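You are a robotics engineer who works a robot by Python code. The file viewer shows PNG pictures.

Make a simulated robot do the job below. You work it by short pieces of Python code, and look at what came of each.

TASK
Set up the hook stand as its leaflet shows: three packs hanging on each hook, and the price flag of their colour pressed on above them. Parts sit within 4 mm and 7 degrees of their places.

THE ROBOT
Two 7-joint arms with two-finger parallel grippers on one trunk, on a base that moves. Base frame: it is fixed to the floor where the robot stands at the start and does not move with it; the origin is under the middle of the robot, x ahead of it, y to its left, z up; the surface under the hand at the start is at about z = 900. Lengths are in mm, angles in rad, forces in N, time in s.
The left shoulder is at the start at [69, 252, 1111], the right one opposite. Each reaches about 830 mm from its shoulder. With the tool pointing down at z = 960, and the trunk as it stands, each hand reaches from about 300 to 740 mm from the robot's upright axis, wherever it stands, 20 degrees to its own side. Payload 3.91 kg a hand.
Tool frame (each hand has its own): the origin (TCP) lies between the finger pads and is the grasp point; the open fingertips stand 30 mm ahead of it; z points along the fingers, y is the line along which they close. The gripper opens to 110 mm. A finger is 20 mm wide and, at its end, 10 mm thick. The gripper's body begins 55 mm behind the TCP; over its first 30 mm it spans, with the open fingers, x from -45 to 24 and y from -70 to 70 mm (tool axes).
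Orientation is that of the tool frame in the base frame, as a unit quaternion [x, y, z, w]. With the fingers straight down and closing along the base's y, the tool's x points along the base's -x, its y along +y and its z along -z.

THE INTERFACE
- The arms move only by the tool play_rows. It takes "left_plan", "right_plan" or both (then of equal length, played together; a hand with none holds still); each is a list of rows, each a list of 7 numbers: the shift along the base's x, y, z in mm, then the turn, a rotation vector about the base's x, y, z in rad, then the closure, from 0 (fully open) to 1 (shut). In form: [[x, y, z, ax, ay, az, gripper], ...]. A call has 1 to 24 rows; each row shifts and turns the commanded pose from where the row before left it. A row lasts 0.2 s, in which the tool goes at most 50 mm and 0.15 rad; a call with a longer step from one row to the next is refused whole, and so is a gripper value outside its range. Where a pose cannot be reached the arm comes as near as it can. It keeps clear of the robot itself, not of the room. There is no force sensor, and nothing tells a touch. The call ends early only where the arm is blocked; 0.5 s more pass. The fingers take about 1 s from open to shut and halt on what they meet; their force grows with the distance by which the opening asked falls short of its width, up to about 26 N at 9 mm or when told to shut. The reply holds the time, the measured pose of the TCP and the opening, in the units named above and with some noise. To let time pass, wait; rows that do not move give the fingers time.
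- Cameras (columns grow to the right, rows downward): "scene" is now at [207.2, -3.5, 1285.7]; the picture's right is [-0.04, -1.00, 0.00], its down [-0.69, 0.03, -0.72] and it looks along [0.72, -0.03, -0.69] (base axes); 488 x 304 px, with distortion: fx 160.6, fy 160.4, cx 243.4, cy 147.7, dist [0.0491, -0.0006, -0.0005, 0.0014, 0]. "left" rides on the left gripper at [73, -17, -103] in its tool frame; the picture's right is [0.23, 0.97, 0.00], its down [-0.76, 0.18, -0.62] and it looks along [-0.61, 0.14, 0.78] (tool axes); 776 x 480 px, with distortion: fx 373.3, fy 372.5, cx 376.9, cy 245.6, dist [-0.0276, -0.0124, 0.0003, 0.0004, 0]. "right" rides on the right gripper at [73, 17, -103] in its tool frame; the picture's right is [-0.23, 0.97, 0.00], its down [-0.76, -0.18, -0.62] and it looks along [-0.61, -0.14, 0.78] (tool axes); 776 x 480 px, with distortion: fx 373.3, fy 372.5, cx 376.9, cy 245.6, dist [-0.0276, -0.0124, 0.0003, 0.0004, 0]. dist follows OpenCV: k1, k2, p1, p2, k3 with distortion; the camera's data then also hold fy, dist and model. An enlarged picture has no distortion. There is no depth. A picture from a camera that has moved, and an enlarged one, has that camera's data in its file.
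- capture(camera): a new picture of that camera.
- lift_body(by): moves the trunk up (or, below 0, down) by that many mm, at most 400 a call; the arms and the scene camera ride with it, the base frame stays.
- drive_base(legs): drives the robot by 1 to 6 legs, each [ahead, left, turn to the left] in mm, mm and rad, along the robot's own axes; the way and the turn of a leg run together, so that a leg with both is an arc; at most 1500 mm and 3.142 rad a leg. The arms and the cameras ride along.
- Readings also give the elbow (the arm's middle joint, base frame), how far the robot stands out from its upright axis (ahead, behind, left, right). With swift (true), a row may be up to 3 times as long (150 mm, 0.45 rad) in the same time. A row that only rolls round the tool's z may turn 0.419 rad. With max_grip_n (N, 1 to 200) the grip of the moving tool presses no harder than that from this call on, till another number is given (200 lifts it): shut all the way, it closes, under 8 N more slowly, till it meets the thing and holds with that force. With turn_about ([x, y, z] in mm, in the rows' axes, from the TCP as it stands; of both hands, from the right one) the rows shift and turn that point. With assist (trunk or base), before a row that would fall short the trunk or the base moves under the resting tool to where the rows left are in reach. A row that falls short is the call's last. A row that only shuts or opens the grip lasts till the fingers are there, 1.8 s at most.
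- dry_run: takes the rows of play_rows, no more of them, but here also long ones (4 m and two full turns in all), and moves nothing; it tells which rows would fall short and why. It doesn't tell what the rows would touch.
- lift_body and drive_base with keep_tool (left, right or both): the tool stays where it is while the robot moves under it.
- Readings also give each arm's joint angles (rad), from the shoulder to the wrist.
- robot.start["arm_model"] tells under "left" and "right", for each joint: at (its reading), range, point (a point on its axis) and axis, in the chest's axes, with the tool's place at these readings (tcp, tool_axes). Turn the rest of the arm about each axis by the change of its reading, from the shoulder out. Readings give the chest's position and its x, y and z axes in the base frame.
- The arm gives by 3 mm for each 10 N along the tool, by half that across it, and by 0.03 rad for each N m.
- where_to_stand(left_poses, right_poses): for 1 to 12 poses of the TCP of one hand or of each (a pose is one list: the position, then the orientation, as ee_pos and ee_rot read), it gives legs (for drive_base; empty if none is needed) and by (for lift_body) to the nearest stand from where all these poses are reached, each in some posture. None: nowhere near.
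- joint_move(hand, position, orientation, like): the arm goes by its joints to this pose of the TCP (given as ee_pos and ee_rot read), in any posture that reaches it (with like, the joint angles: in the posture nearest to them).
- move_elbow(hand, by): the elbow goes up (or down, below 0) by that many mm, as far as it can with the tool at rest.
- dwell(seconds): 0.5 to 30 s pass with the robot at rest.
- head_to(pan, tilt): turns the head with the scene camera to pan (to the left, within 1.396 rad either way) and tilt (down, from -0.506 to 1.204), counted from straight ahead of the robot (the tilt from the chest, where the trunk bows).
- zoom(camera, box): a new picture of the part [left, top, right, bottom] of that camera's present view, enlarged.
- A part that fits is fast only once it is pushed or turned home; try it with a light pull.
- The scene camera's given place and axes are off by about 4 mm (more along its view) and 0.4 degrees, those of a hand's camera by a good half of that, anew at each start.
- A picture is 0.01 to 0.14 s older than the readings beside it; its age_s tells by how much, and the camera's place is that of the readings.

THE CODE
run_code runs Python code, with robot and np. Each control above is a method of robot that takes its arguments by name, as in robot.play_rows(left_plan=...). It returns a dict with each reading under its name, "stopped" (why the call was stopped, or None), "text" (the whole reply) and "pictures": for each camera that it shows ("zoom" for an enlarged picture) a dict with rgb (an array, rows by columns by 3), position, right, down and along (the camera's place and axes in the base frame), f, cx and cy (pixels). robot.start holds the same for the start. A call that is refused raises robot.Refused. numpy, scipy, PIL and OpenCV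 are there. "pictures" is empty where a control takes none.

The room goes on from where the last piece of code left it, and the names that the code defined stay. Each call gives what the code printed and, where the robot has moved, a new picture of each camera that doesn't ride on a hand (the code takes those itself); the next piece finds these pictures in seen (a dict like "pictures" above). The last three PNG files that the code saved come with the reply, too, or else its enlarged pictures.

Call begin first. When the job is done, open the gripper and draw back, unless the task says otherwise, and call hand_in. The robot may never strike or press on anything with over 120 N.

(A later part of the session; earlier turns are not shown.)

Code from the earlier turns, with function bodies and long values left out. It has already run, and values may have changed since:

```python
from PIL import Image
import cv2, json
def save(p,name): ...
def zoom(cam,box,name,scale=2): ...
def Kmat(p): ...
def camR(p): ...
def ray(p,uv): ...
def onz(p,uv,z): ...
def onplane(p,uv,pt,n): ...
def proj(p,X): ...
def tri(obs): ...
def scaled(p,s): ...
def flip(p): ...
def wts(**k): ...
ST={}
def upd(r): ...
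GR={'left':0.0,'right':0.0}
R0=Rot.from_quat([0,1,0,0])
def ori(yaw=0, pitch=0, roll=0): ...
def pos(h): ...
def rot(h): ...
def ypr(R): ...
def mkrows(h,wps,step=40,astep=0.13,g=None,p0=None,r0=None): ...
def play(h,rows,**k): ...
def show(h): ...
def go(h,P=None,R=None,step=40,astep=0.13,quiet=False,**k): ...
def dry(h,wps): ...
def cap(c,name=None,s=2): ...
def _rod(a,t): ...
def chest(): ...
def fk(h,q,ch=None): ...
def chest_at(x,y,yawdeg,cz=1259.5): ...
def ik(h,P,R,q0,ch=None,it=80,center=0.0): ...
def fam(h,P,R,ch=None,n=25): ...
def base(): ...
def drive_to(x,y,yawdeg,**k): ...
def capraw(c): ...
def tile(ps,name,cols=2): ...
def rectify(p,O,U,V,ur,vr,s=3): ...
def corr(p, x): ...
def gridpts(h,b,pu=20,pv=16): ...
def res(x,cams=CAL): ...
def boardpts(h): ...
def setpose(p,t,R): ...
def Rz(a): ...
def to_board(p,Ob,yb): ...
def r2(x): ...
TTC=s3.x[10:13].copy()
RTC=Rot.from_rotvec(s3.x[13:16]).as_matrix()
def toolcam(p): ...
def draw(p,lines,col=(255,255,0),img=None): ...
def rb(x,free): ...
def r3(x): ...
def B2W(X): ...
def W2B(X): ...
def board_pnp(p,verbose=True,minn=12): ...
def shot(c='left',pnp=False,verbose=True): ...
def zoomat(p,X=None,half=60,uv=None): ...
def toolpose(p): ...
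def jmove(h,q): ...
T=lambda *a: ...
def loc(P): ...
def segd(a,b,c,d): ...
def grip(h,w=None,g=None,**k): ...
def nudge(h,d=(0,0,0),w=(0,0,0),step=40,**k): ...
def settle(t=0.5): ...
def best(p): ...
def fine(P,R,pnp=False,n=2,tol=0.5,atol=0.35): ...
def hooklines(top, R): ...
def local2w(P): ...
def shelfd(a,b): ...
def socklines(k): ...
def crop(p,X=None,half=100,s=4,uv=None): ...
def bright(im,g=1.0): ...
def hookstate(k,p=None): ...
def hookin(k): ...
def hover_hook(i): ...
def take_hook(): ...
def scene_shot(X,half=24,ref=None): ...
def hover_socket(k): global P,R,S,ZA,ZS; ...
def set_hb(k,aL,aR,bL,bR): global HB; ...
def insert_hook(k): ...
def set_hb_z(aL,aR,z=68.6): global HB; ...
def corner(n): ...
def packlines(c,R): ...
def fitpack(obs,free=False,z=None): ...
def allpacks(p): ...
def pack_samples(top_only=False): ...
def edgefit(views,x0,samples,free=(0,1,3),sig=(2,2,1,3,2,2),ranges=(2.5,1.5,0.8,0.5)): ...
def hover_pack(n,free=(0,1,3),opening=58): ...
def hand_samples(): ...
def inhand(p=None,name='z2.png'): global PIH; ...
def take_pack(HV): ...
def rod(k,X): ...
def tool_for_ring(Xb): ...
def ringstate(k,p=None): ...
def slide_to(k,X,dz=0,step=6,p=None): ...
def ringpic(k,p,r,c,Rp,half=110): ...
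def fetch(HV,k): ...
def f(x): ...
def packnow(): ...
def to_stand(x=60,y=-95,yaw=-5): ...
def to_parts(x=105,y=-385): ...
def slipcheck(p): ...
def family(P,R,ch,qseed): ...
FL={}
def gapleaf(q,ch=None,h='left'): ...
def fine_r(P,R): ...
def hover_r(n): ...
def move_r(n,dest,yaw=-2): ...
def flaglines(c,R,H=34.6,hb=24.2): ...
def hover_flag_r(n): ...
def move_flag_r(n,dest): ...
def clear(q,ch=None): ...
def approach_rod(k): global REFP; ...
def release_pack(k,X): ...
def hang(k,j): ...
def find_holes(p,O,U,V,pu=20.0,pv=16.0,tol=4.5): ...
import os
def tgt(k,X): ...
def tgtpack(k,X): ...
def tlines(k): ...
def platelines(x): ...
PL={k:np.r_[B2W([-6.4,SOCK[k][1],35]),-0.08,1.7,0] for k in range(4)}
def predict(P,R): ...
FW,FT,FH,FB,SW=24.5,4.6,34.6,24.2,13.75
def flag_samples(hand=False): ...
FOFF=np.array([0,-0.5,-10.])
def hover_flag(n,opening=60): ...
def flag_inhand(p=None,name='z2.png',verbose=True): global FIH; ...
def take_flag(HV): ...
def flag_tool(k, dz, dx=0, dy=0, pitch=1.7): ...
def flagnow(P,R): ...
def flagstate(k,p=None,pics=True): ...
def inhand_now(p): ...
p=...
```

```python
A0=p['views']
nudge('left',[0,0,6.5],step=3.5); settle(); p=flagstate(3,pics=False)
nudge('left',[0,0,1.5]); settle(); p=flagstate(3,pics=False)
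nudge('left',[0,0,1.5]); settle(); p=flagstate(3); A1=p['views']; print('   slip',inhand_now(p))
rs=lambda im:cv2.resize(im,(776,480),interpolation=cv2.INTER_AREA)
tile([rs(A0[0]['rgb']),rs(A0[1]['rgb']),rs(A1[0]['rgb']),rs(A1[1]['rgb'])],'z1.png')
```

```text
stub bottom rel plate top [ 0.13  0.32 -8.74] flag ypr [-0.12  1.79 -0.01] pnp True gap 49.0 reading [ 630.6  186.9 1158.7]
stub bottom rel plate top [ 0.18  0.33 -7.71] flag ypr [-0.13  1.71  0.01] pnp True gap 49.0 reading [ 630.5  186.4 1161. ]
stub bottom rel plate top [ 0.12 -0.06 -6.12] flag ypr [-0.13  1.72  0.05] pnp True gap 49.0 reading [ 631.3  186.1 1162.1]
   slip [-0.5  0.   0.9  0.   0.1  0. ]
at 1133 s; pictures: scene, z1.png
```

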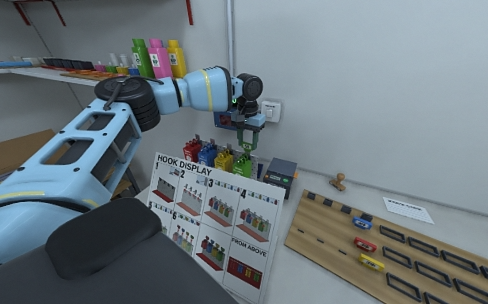

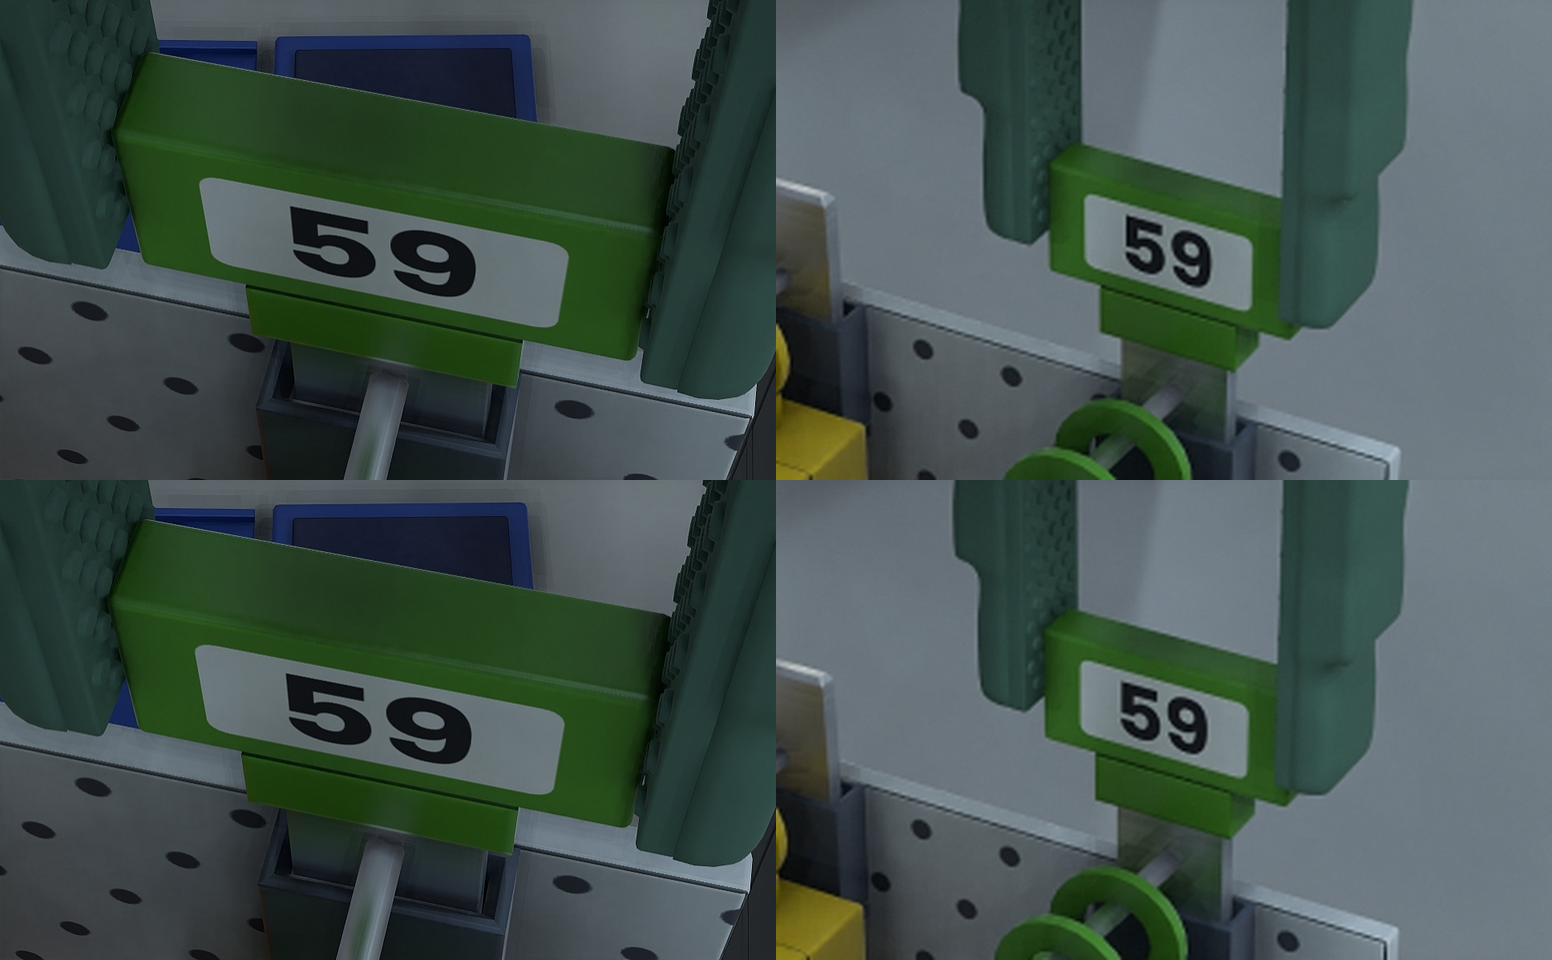

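```python
nudge('left',[0,0,-2.7],step=1.5); settle(); p=flagstate(3,pics=False)
nudge('left',[0,0,-3],step=1.5); settle(); p=flagstate(3,pics=False)
nudge('left',[0,0,2.7]); settle(); p=flagstate(3,pics=False)
grip('left',66); print('gap',ST['left_finger_gap']); settle(); 
nudge('left',[0,0,45],step=12); settle(); p=shot('left',True)
a=zoomat(p,PL[3][:3]+[-20,0,0],150); b=scene_shot(PL[3][:3]+[-20,0,0],30)[0]
tile([rs(a['rgb']),rs(b['rgb'])],'z1.png')
```

```text
stub bottom rel plate top [ 0.19 -0.09 -8.44] flag ypr [-0.14  1.7   0.02] pnp True gap 49.0 reading [ 630.6  186.5 1160.2]
stub bottom rel plate top [ 0.23 -0.18 -8.86] flag ypr [-0.1   1.81  0.06] pnp True gap 49.0 reading [ 630.5  186.4 1159.8]
stub bottom rel plate top [ 0.24 -0.19 -8.71] flag ypr [-0.13  1.73  0.04] pnp True gap 49.0 reading [ 630.6  186.4 1159.9]
gap 66.0
pnp n 46 shift [-0.04 -0.26 -0.71] rms 0.11
at 1139 s; pictures: scene, z1.png
```

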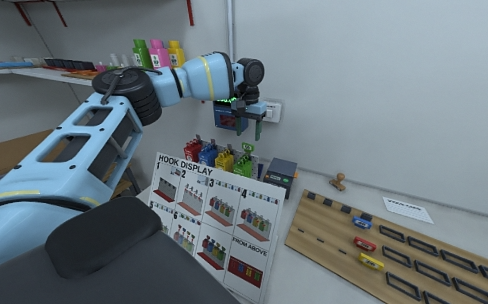

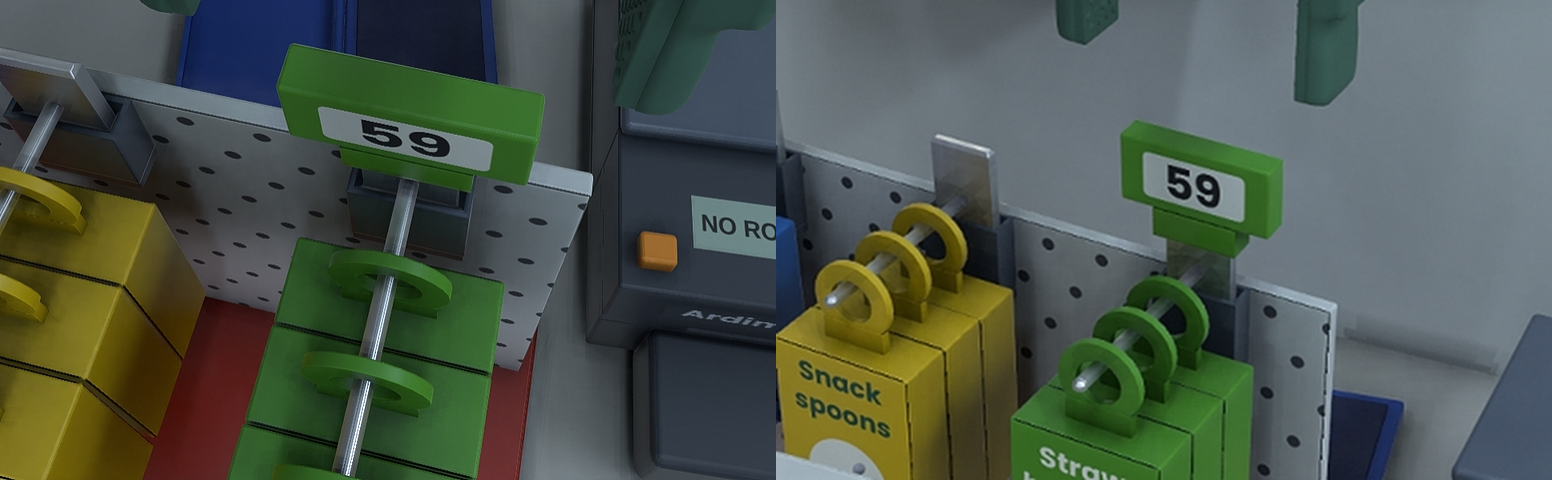

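```python
to_parts(105,-425)
x=FL['Y']; Rf=ori(*x[3:]); GR['left']=1-60/110
go('left',[x[0],x[1],1170],Rf); print(clear(ST['left_joint angles']))
print(predict([x[0],x[1],955],Rf))
```

```text
base [ 107.4 -423.7] yaw -19.9 t 1144.8 out [508.0, 280.0, 585.0, 472.0]
left pos [ 684.4 -173.8 1280.4] ypr [-7.5 -0.1 -0.1] gap 66.0 elbow [ 450.9   -0.2 1374.7] q [2.4, 0.99, -1.9, 1.39, 1.88, -1.87, 0.61]
left pos [ 541.9 -255.9 1171.6] ypr [-1.8  0.1  0.2] gap 60.0 elbow [ 435.4   28.9 1338.6] q [2.4, 1.13, -1.95, 2.14, 1.9, -1.61, 1.28]
leaf 110/111/196 shelf 513
([[102, 102, 191], [94, 93, 188], [86, 84, 188], [78, 73, 188], [70, 62, 191], [61, 51, 195], [53, 41, 200], [44, 31, 206]], array([ 2. ,  1.1, -2.2,  2.2,  1.4, -1.2,  1.4]))
at 1147 s; pictures: scene
```

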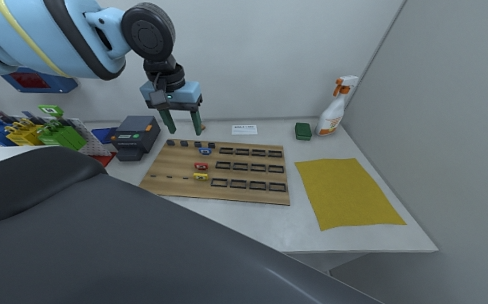

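```python
r=upd(robot.move_elbow(hand='left',by=40)); show('left'); print(r['stopped'],clear(ST['left_joint angles']))
print(predict([x[0],x[1],955],Rf))
HV=hover_flag('Y'); print(HV); print(predict(pos('left')-[0,0,45],Rf))
```

```text
left pos [ 541.4 -255.4 1171.8] ypr [-1.9 -0.   0.1] gap 60.0 elbow [ 419.3   28.3 1379.3] q [2.61, 1.06, -2.25, 2.13, 1.96, -1.47, 1.23]
None leaf 146/153/195 shelf 520
([[139, 144, 190], [132, 132, 187], [124, 120, 187], [116, 108, 188], [108, 97, 191], [100, 87, 195], [91, 77, 200], [82, 69, 206]], array([ 2.1,  1. , -2.5,  2.1,  1.5, -1. ,  1.4]))
leaf 99/94/187 shelf 515
fine: err [-1.56  0.27 -0.28] ang [0.23 0.14 0.01] pnp None clear leaf 65/53/196 shelf 519
Y fit [ 539.7  -254.68  945.5    -2.15    0.      0.  ] change [-1.07  0.53  0.   -0.15  0.    0.  ] res 0.13
left pos [ 539.  -255.9 1000.1] ypr [-1.9 -0.1  0.2] gap 60.0 elbow [ 457.9   23.1 1291.1] q [2.07, 1.1, -2.18, 2.18, 1.52, -1.24, 1.35]
(array([  0.5,   0.3, -44.7]), array([-0., -0., -0.]), array([0., 0., 1.]))
([[63, 51, 198], [62, 49, 199], [60, 47, 200], [58, 45, 201], [56, 43, 202], [54, 41, 204], [52, 39, 205], [50, 37, 206]], array([ 2. ,  1.1, -2.2,  2.1,  1.4, -1.1,  1.4]))
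at 1152 s; pictures: scene, z1.png
```

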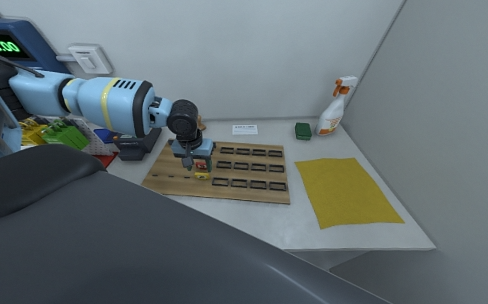

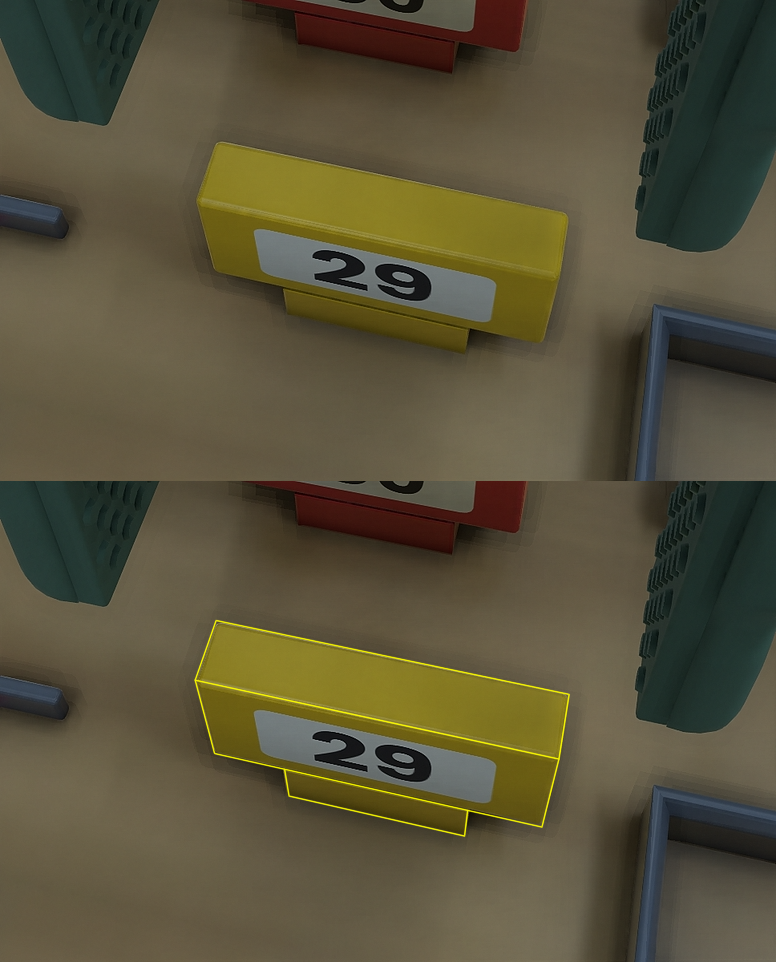

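```python
r=upd(robot.move_elbow(hand='left',by=30)); print(r['stopped'],clear(ST['left_joint angles']))
settle(); p=shot('left'); P0,R0_=best(p); q=setpose(p,P0+R0_.apply(TTC),R0_.as_matrix()@RTC); x=FL['Y']
z=zoomat(q,x[:3]+[0,-25,-25],130); x2,e=edgefit([z],x,flag_samples(),(0,1,3),sig=(3,3,1,3,2,2),ranges=(3,2,1.2,.6)); print(x2,e)
R2=ori(*x2[3:]); HV=(x2[:3]+R2.apply(FOFF)-P0,(R2*R0_.inv()).as_rotvec(),np.array([0,0,1.])); print(HV)
fl=[x2[:3]+R2.apply(np.array([[a,s*b,18] for a,b in((10,30),(10,40),(-10,40),(-10,30),(10,30))],float)) for s in(1,-1)]
Image.fromarray(draw(z,flaglines(x2[:3],R2)+fl)).save('z1.png')
```

```text
None leaf 85/72/196 shelf 528
[ 540.1 -254.8  945.5   -2.2    0.     0. ] 0.13508203725127194
(array([  0.1,   0.6, -44.4]), array([-0.,  0., -0.]), array([0., 0., 1.]))
at 1153 s; pictures: scene, z1.png
```

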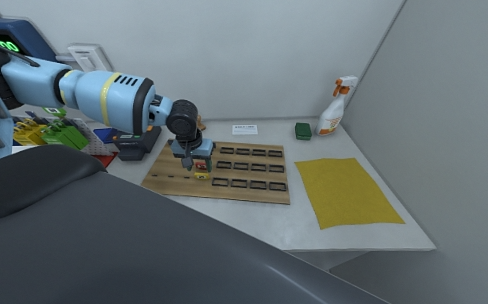

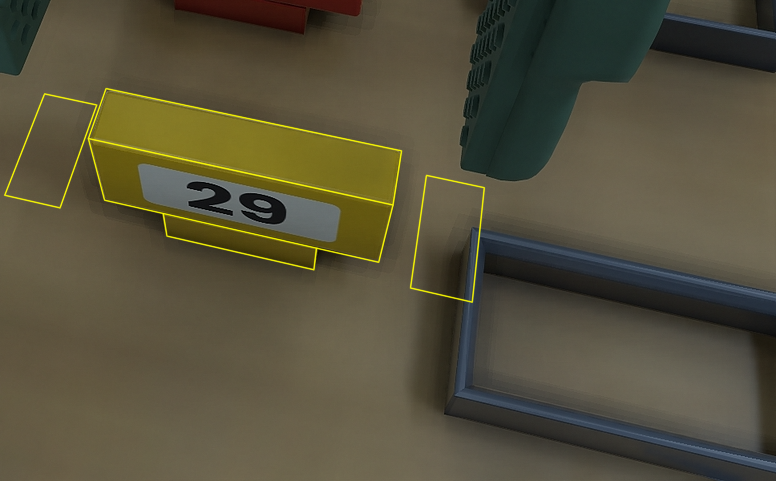

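```python
grip('left',56.5)
HV=(HV[0]+[0,0,2],HV[1],HV[2])
ZF=take_flag(HV)
```

```text
clear leaf 51/37/205 shelf 528 [ 539.  -255.2  956.8]
gap 49.5
gap 49.1
left pos [ 539.1 -254.1 1072.6] ypr [-1.9  0.1  0.1] gap 49.0 elbow [ 447.5   34.6 1303.7] q [2.13, 1.16, -2.0, 2.2, 1.66, -1.43, 1.32]
in hand [  0.79   0.13 -12.02   0.34   0.72  -0.06] change [ 0.79 -0.37 -2.02  0.34  0.72 -0.06] res 0.11
at 1160 s; pictures: scene, z2.png
```

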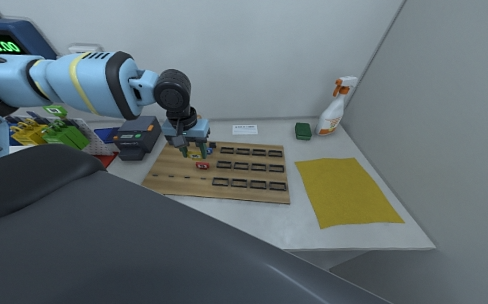

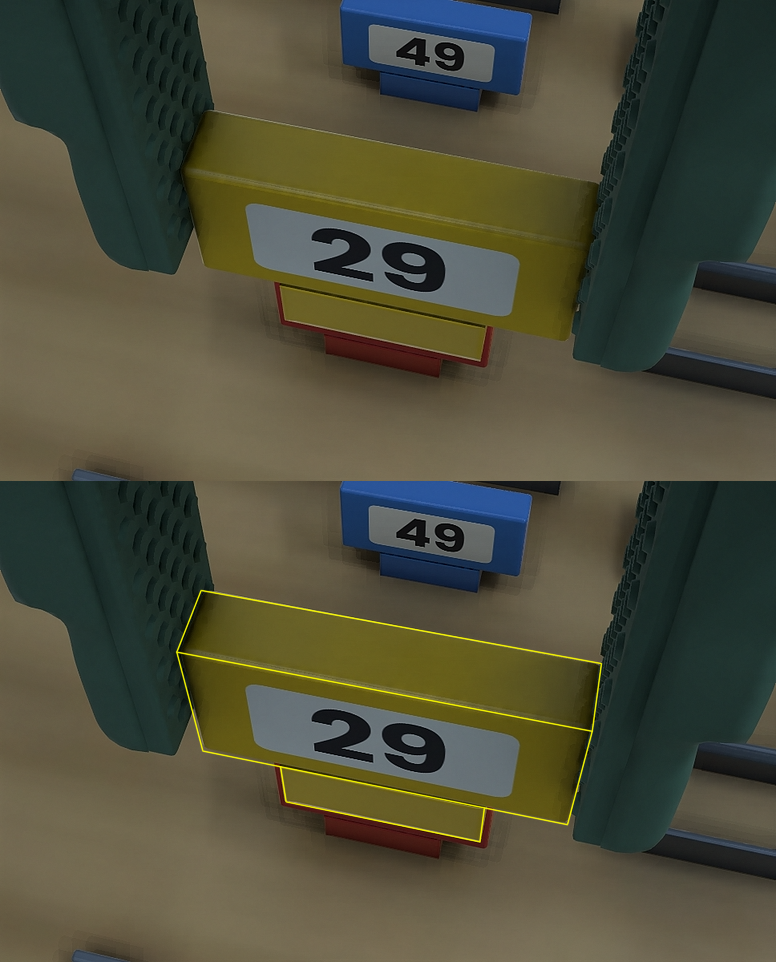

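```python
def approach_flag(k):
    P,R=flag_tool(k,20)
    if k>0: go('left',P+[0,0,40],R,quiet=True)
    else:
        go('left',[P[0]-25,385,1230],R,quiet=True); go('left',[P[0]-35,390,1192],R,quiet=True); go('left',[P[0]-35,P[1],1190],R,quiet=True)
    go('left',P,R,quiet=True); p=fine(P,R,pnp=True,n=1); settle(); p=flagstate(k,pics=False); d=p['d']
    nudge('left',[-d[0],-d[1],5-d[2]],step=6); settle(); p=flagstate(k); show('left'); return p
to_stand(); print(clear(ST['left_joint angles'])); p=approach_flag(2)
```

```text
base [ 57.4 -86.7] yaw -5.0 t 1167.5 out [511.0, 280.0, 583.0, 472.0]
left pos [ 559.3  298.  1279.1] ypr [ 7.1  0.1 -0.4] gap 49.0 elbow [ 283.4  403.2 1370.6] q [2.34, 0.98, -1.87, 1.37, 1.87, -1.86, 0.59]
leaf 179/174/196 shelf 213
fine: err [ 0.12 -0.1   0.44] ang [ 0.09 -0.34 -0.39] pnp True clear leaf 132/125/151 shelf 223
stub bottom rel plate top [-0.18 -0.1  20.4 ] flag ypr [-0.47  2.03  0.1 ] pnp True gap 49.0 reading [ 629.8  272.5 1187.9]
stub bottom rel plate top [ 0.54 -0.56  5.45] flag ypr [-0.47  2.01  0.11] pnp True gap 49.0 reading [ 630.7  270.5 1172.2]
left pos [ 630.7  270.5 1172.2] ypr [-0.8  1.3  0.2] gap 49.0 elbow [ 334.3  370.  1335.5] q [2.09, 0.85, -1.88, 1.22, 1.8, -1.61, 0.41]
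at 1174 s; pictures: scene, z1.png
```

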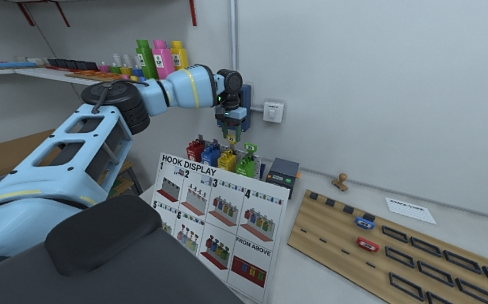

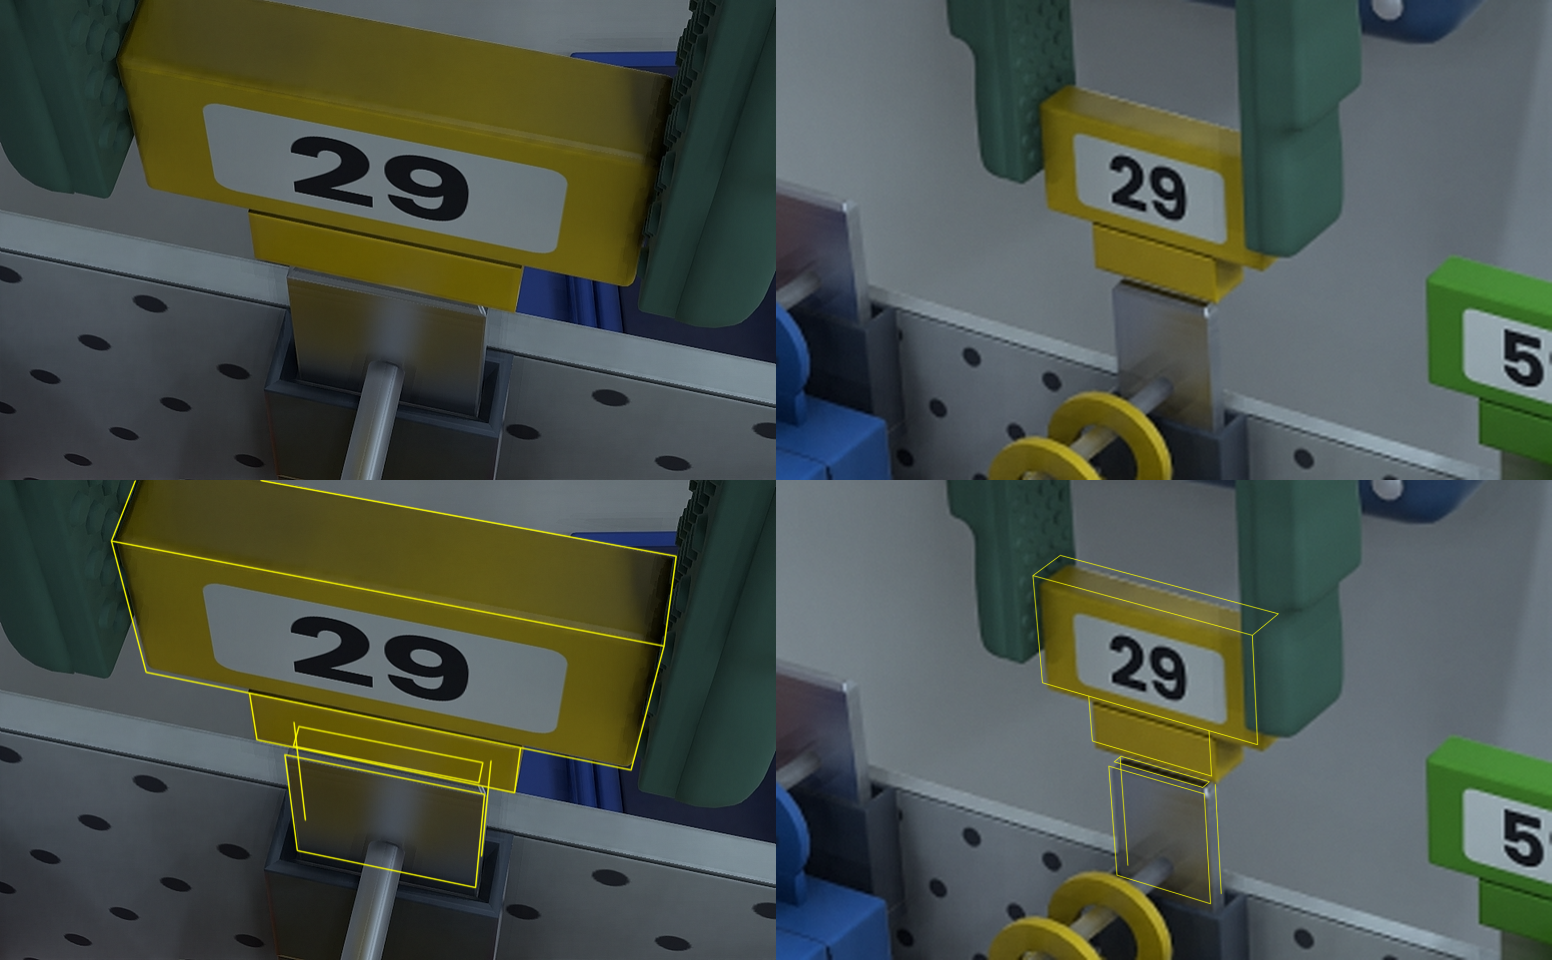

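```python
def press_flag(k,p):
    d=p['d']; nudge('left',[-0.2-d[0],-0.3-d[1],2.5-d[2]]); settle(); p=flagstate(k,pics=False); d=p['d']; zc=d[2]
    if abs(d[0]+0.2)>0.8 or abs(d[1]+0.3)>0.9:
        nudge('left',[-0.2-d[0],-0.3-d[1],0]); settle(); p=flagstate(k,pics=False)
    while zc>-6.5:
        nudge('left',[0.03,0,-2.5]); zc-=2.5; settle(); p=flagstate(k,pics=False)
        if p['d'][2]-zc>1.6 and p['d'][2]>-7:
            print('resists early',zc); nudge('left',[0,0,3]); settle(); flagstate(k); return None
    nudge('left',[0,0,-11.5-zc],step=2); settle(); p=flagstate(k,pics=False)
    nudge('left',[0,0,-4],step=2); settle(); p=flagstate(k); A0=p['views']; print('   slip',inhand_now(p))
    nudge('left',[0,0,6.5],step=3.5); settle(); p=flagstate(k,pics=False)
    nudge('left',[0,0,3],step=1.5); settle(); p=flagstate(k); A1=p['views']
    tile([rs(A0[0]['rgb']),rs(A0[1]['rgb']),rs(A1[0]['rgb']),rs(A1[1]['rgb'])],'z1.png'); return p
def release_flag(k,up=45):
    nudge('left',[0,0,-3],step=1.5); nudge('left',[0,0,-3],step=1.5); settle(); p=flagstate(k,pics=False)
    nudge('left',[0,0,2.8]); settle(); p=flagstate(k,pics=False)
    grip('left',62); print('gap',ST['left_finger_gap']); settle()
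    nudge('left',[0,0,up],step=12); settle(); p=shot('left',True)
    a=zoomat(p,PL[k][:3]+[-20,0,0],150); b=scene_shot(PL[k][:3]+[-20,0,0],30)[0]
    tile([rs(a['rgb']),rs(b['rgb'])],'z1.png')
p=press_flag(2,p)
```

```text
stub bottom rel plate top [0.08 0.15 2.51] flag ypr [-0.47  2.03  0.11] pnp True gap 49.0 reading [ 630.7  272.6 1169.4]
stub bottom rel plate top [-0.14  0.03  0.26] flag ypr [-0.45  1.99  0.14] pnp True gap 49.0 reading [ 630.4  272.2 1167.6]
stub bottom rel plate top [-0.52 -0.07 -2.55] flag ypr [-0.46  1.99  0.09] pnp True gap 49.0 reading [ 630.   272.9 1165.3]
stub bottom rel plate top [ 0.07 -0.33 -4.97] flag ypr [-0.44  1.99  0.11] pnp True gap 49.0 reading [ 630.1  272.5 1162.4]
stub bottom rel plate top [-0.13 -0.45 -7.01] flag ypr [-0.46  1.99  0.1 ] pnp True gap 49.0 reading [ 631.7  272.3 1161. ]
stub bottom rel plate top [-0.36 -0.49 -7.98] flag ypr [-0.45  1.96  0.04] pnp True gap 49.0 reading [ 629.8  272.3 1158.4]
stub bottom rel plate top [-0.49 -0.63 -8.03] flag ypr [-0.43  2.13  0.13] pnp True gap 49.0 reading [ 629.6  272.  1158.3]
   slip [-0.1  0.   0.2  0.   0.2  0. ]
stub bottom rel plate top [-0.31 -0.48 -7.93] flag ypr [-0.46  1.91  0.01] pnp True gap 49.0 reading [ 629.9  272.3 1158.5]
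stub bottom rel plate top [-0.2  -0.37 -5.61] flag ypr [-0.46  1.8   0.03] pnp True gap 49.0 reading [ 631.4  272.4 1163.6]
at 1184 s; pictures: scene, z1.png
```

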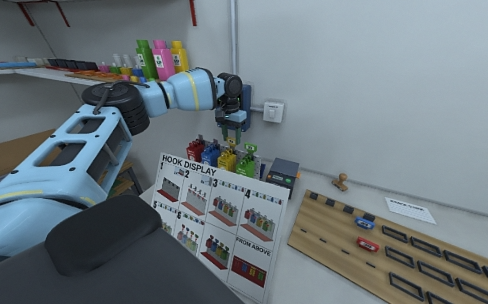

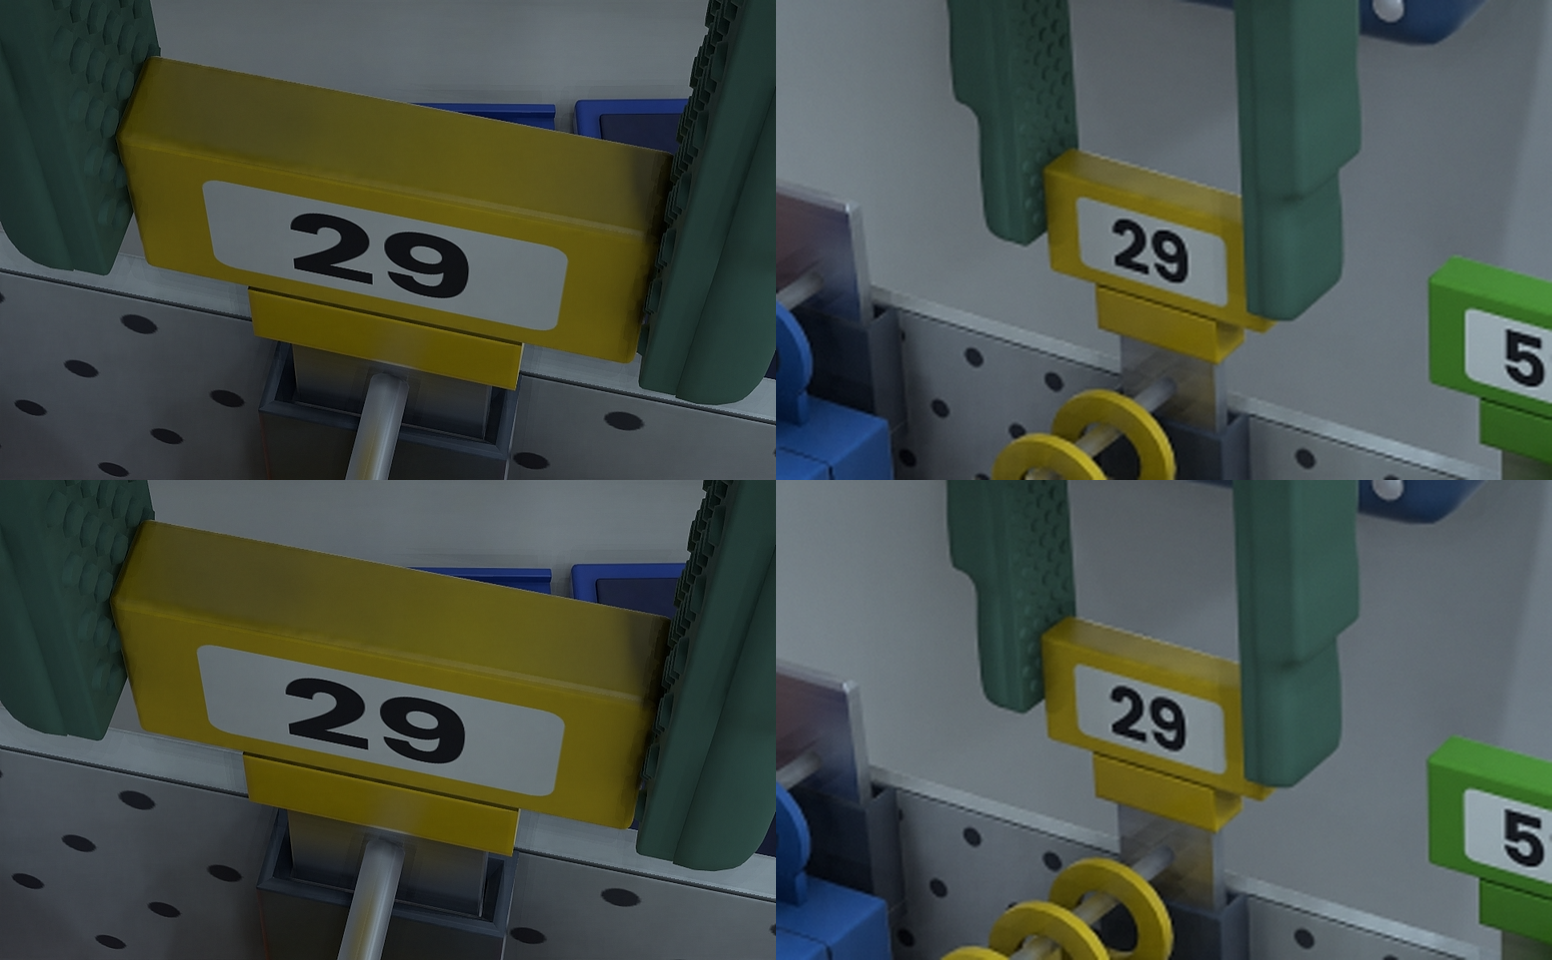

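```python
release_flag(2); os.replace('z1.png','z3.png')
to_parts(105,-425)
x=FL['B']; Rf=ori(*x[3:]); GR['left']=1-60/110
go('left',[x[0],x[1],1170],Rf); print(clear(ST['left_joint angles']))
pr=predict([x[0],x[1],955],Rf); print(pr)
if min(pr[0][-1])<65:
    r=upd(robot.move_elbow(hand='left',by=40)); print(r['stopped'],clear(ST['left_joint angles']))
HV=hover_flag('B'); print(HV); print(predict(pos('left')-[0,0,45],Rf))
```

```text
stub bottom rel plate top [-0.31 -0.32 -7.99] flag ypr [-0.45  1.97  0.11] pnp True gap 49.0 reading [ 631.1  272.6 1160.5]
stub bottom rel plate top [-0.24 -0.22 -7.92] flag ypr [-0.46  1.88  0.03] pnp True gap 49.0 reading [ 631.2  272.7 1160.6]
gap 61.9
pnp n 53 shift [-0.48 -0.41  0.63] rms 0.10
base [ 107.4 -426.9] yaw -20.2 t 1196.7 out [503.0, 280.0, 586.0, 472.0]
left pos [ 686.9 -176.7 1279.7] ypr [-8.  -0.   0.1] gap 61.9 elbow [ 451.1   -5.3 1367.4] q [2.31, 1.0, -1.83, 1.39, 1.84, -1.88, 0.6]
left pos [ 670.6 -243.8 1168.9] ypr [-1.7  0.2  0.1] gap 59.9 elbow [ 467.1   -9.8 1335.4] q [2.14, 1.0, -1.88, 1.64, 1.8, -1.62, 0.92]
leaf 105/107/257 shelf 552
([[97, 98, 253], [89, 89, 252], [80, 80, 251], [72, 71, 252], [64, 62, 254], [56, 54, 259], [47, 45, 266], [39, 37, 272]], array([ 1.8,  1. , -2. ,  1.6,  1.6, -1.2,  0.9]))
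None leaf 141/148/258 shelf 563
leaf 102/103/250 shelf 555
fine: err [-0.87  0.18 -0.2 ] ang [-0.11  0.3   0.05] pnp None clear leaf 73/72/262 shelf 563
B fit [ 668.77 -242.84  945.5    -2.37    0.      0.  ] change [-1.03  0.72  0.   -0.37  0.    0.  ] res 0.14
left pos [ 669.1 -243.4 1000.6] ypr [-1.9 -0.2 -0.1] gap 59.9 elbow [ 485.4  -22.7 1303.2] q [1.96, 0.96, -2.16, 1.65, 1.71, -1.2, 0.94]
(array([ -0.2,   0.5, -44.8]), array([ 0., -0., -0.]), array([0., 0., 1.]))
([[71, 70, 263], [69, 68, 264], [68, 66, 265], [66, 64, 266], [65, 63, 267], [63, 61, 269], [61, 59, 270], [59, 58, 271]], array([ 1.9,  0.9, -2.2,  1.6,  1.7, -1.1,  0.9]))
at 1204 s; pictures: scene, z3.png, z1.png
```

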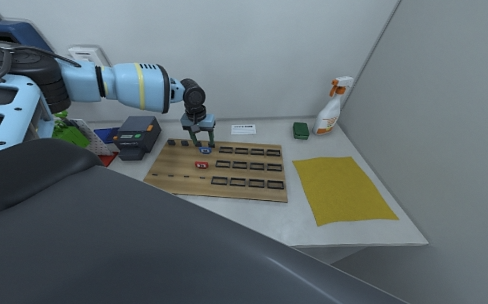

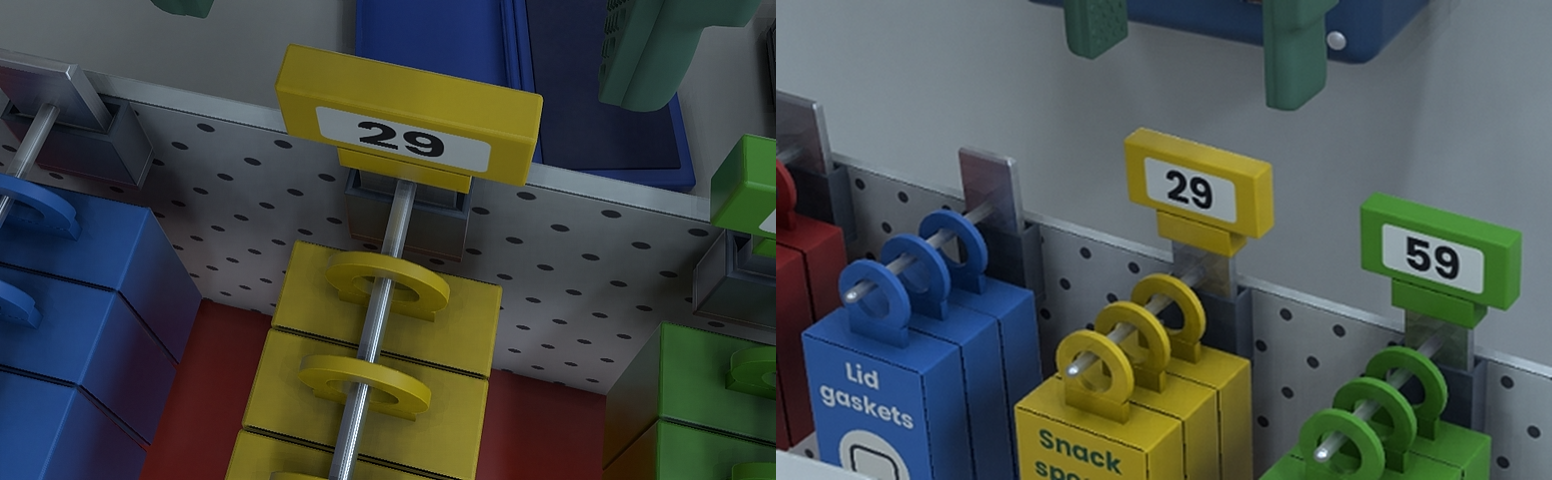

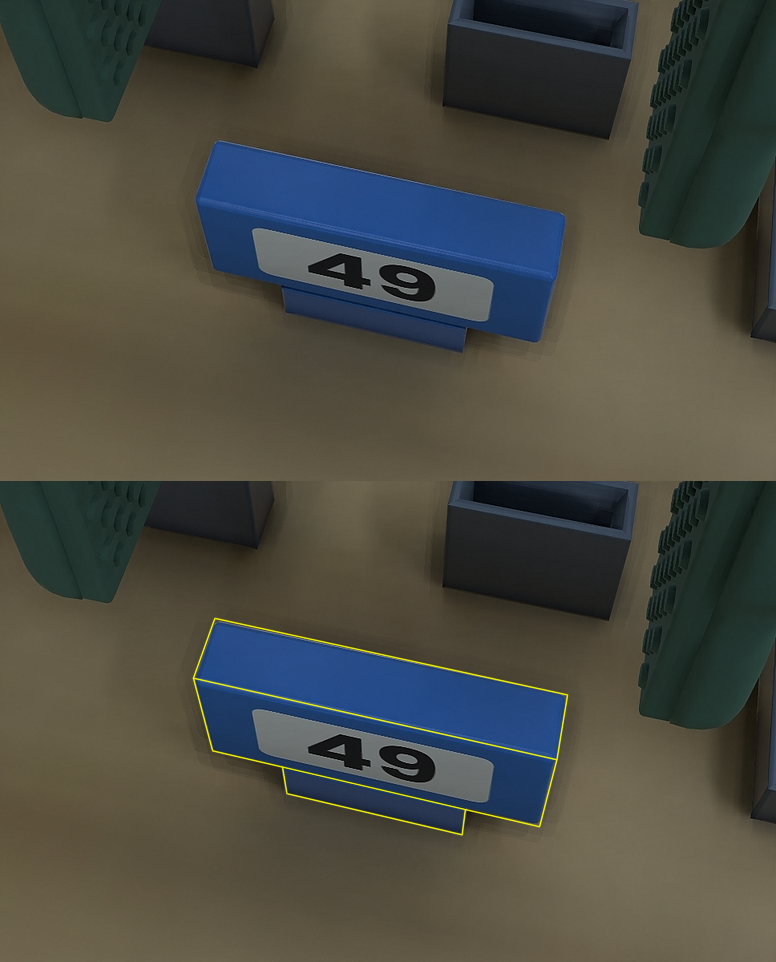

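```python
HV=(HV[0]+[0,0,1],HV[1],HV[2]); ZF=take_flag(HV)
```

```text
clear leaf 58/55/270 shelf 569 [ 669.2 -242.5  956.8]
gap 49.4
gap 49.1
left pos [ 668.3 -242.3 1070.9] ypr [-2.3  0.1  0. ] gap 49.0 elbow [ 472.9  -12.3 1319.2] q [2.09, 1.0, -2.09, 1.7, 1.75, -1.36, 0.93]
in hand [ -0.09   0.17 -12.11   0.25   0.87  -0.2 ] change [-0.09 -0.33 -2.11  0.25  0.87 -0.2 ] res 0.07
at 1211 s; pictures: scene, z2.png
```

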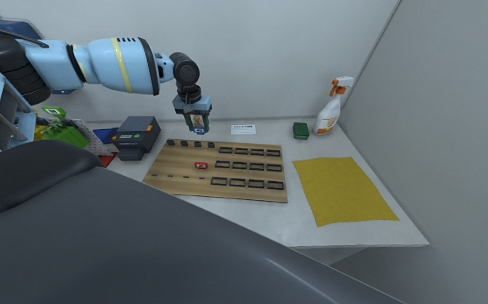

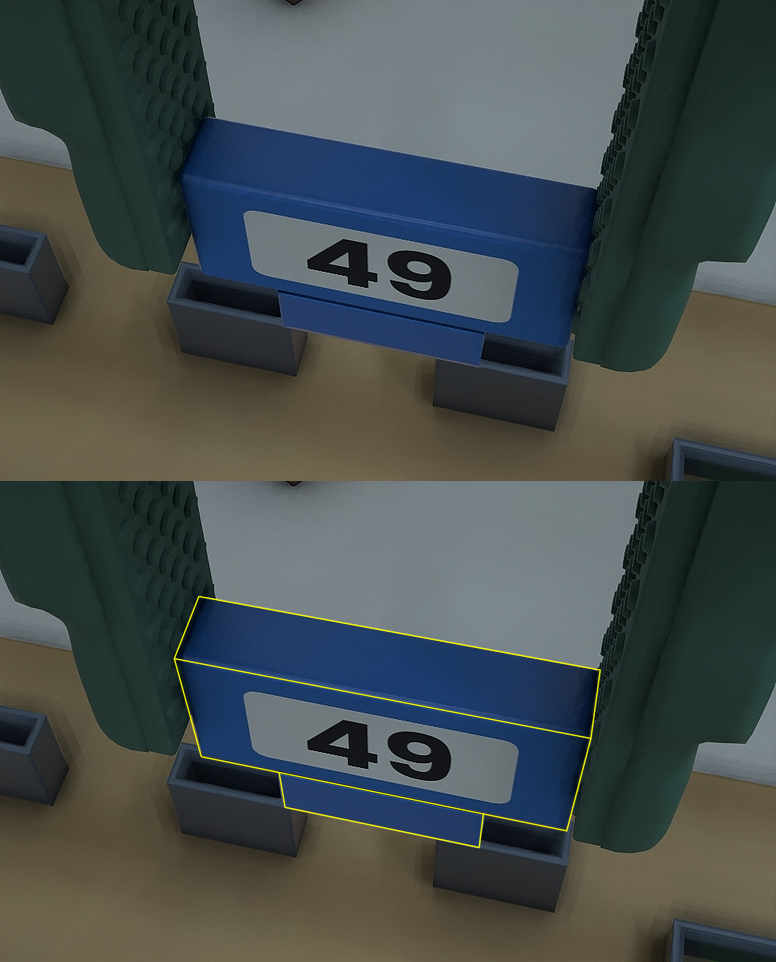

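```python
to_stand(); print(clear(ST['left_joint angles'])); p=approach_flag(1)
```

```text
base [  62.3 -100.4] yaw -5.0 t 1217.9 out [505.0, 280.0, 585.0, 472.0]
left pos [ 552.5  294.2 1278.1] ypr [ 7.5  0.1 -0.2] gap 49.0 elbow [ 277.1  397.8 1378.2] q [2.38, 0.99, -1.95, 1.39, 1.9, -1.83, 0.59]
leaf 190/185/194 shelf 220
fine: err [-0.07 -0.14  0.01] ang [ 0.06  0.23 -0.17] pnp True clear leaf 137/126/160 shelf 176
stub bottom rel plate top [-0.88 -0.06 20.  ] flag ypr [-0.24  1.46  0.06] pnp True gap 49.0 reading [ 632.5  358.2 1187.3]
stub bottom rel plate top [ 0.4  -0.43  6.19] flag ypr [-0.26  1.44  0.04] pnp True gap 49.0 reading [ 633.2  357.4 1175. ]
left pos [ 633.2  357.4 1175. ] ypr [-0.5  0.6  0.2] gap 49.0 elbow [ 326.   373.4 1337.2] q [2.1, 0.89, -1.97, 1.0, 1.82, -1.62, 0.14]
at 1224 s; pictures: scene, z1.png
```

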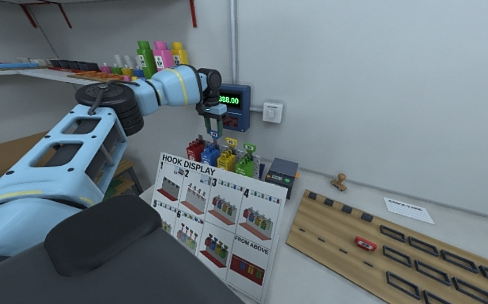

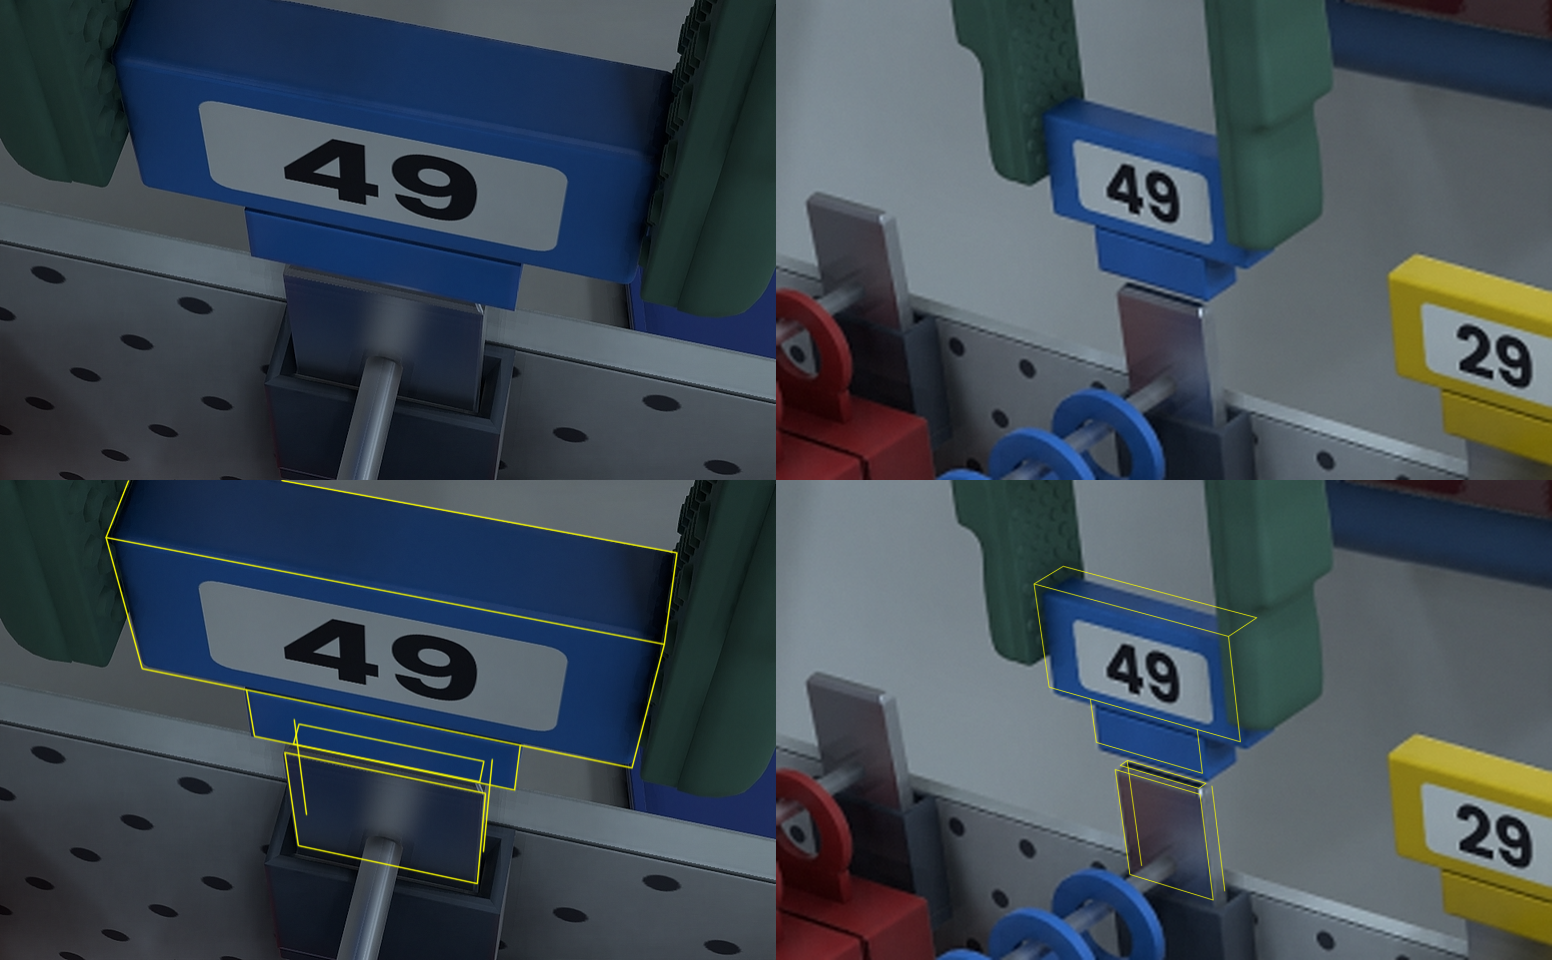

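```python
u=FIH[0]+[0,0,FH]-TTC; u/=np.linalg.norm(u); FIH=(FIH[0]+u*1.2,FIH[1]); PL[1][1]+=0.45
p=flagstate(1,pics=False); p=press_flag(1,p)
```

```text
stub bottom rel plate top [ 0.94 -0.75  5.13] flag ypr [-0.26  1.43  0.05] pnp True gap 49.0 reading [ 633.2  357.4 1175. ]
stub bottom rel plate top [-0.46 -0.36  2.14] flag ypr [-0.25  1.46  0.07] pnp True gap 49.0 reading [ 632.   358.2 1170.3]
stub bottom rel plate top [-0.46 -0.36 -0.89] flag ypr [-0.25  1.47  0.07] pnp True gap 49.0 reading [ 631.2  358.4 1167.8]
stub bottom rel plate top [-0.44 -0.28 -3.03] flag ypr [-0.26  1.45  0.04] pnp True gap 49.0 reading [ 632.1  357.  1164.8]
stub bottom rel plate top [-0.5  -0.25 -6.04] flag ypr [-0.25  1.46  0.04] pnp True gap 49.0 reading [ 631.4  358.  1162.7]
stub bottom rel plate top [-0.52 -0.21 -8.13] flag ypr [-0.25  1.45  0.04] pnp True gap 49.0 reading [ 631.1  358.9 1161.2]
stub bottom rel plate top [ 0.34 -0.65 -8.88] flag ypr [-0.28  1.87 -0.05] pnp True gap 49.0 reading [ 632.   358.5 1160. ]
stub bottom rel plate top [ 0.17 -0.79 -8.92] flag ypr [-0.25  1.99  0.04] pnp True gap 49.0 reading [ 631.7  358.3 1159.9]
   slip [-0.1  0.   0.5  0.  -0.   0. ]
stub bottom rel plate top [-0.   -0.3  -8.82] flag ypr [-0.26  1.7  -0.07] pnp True gap 49.0 reading [ 631.8  358.9 1160.1]
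stub bottom rel plate top [-0.03 -0.12 -6.93] flag ypr [-0.28  1.68 -0.28] pnp True gap 49.0 reading [ 630.3  358.5 1161.9]
at 1234 s; pictures: scene, z1.png
```

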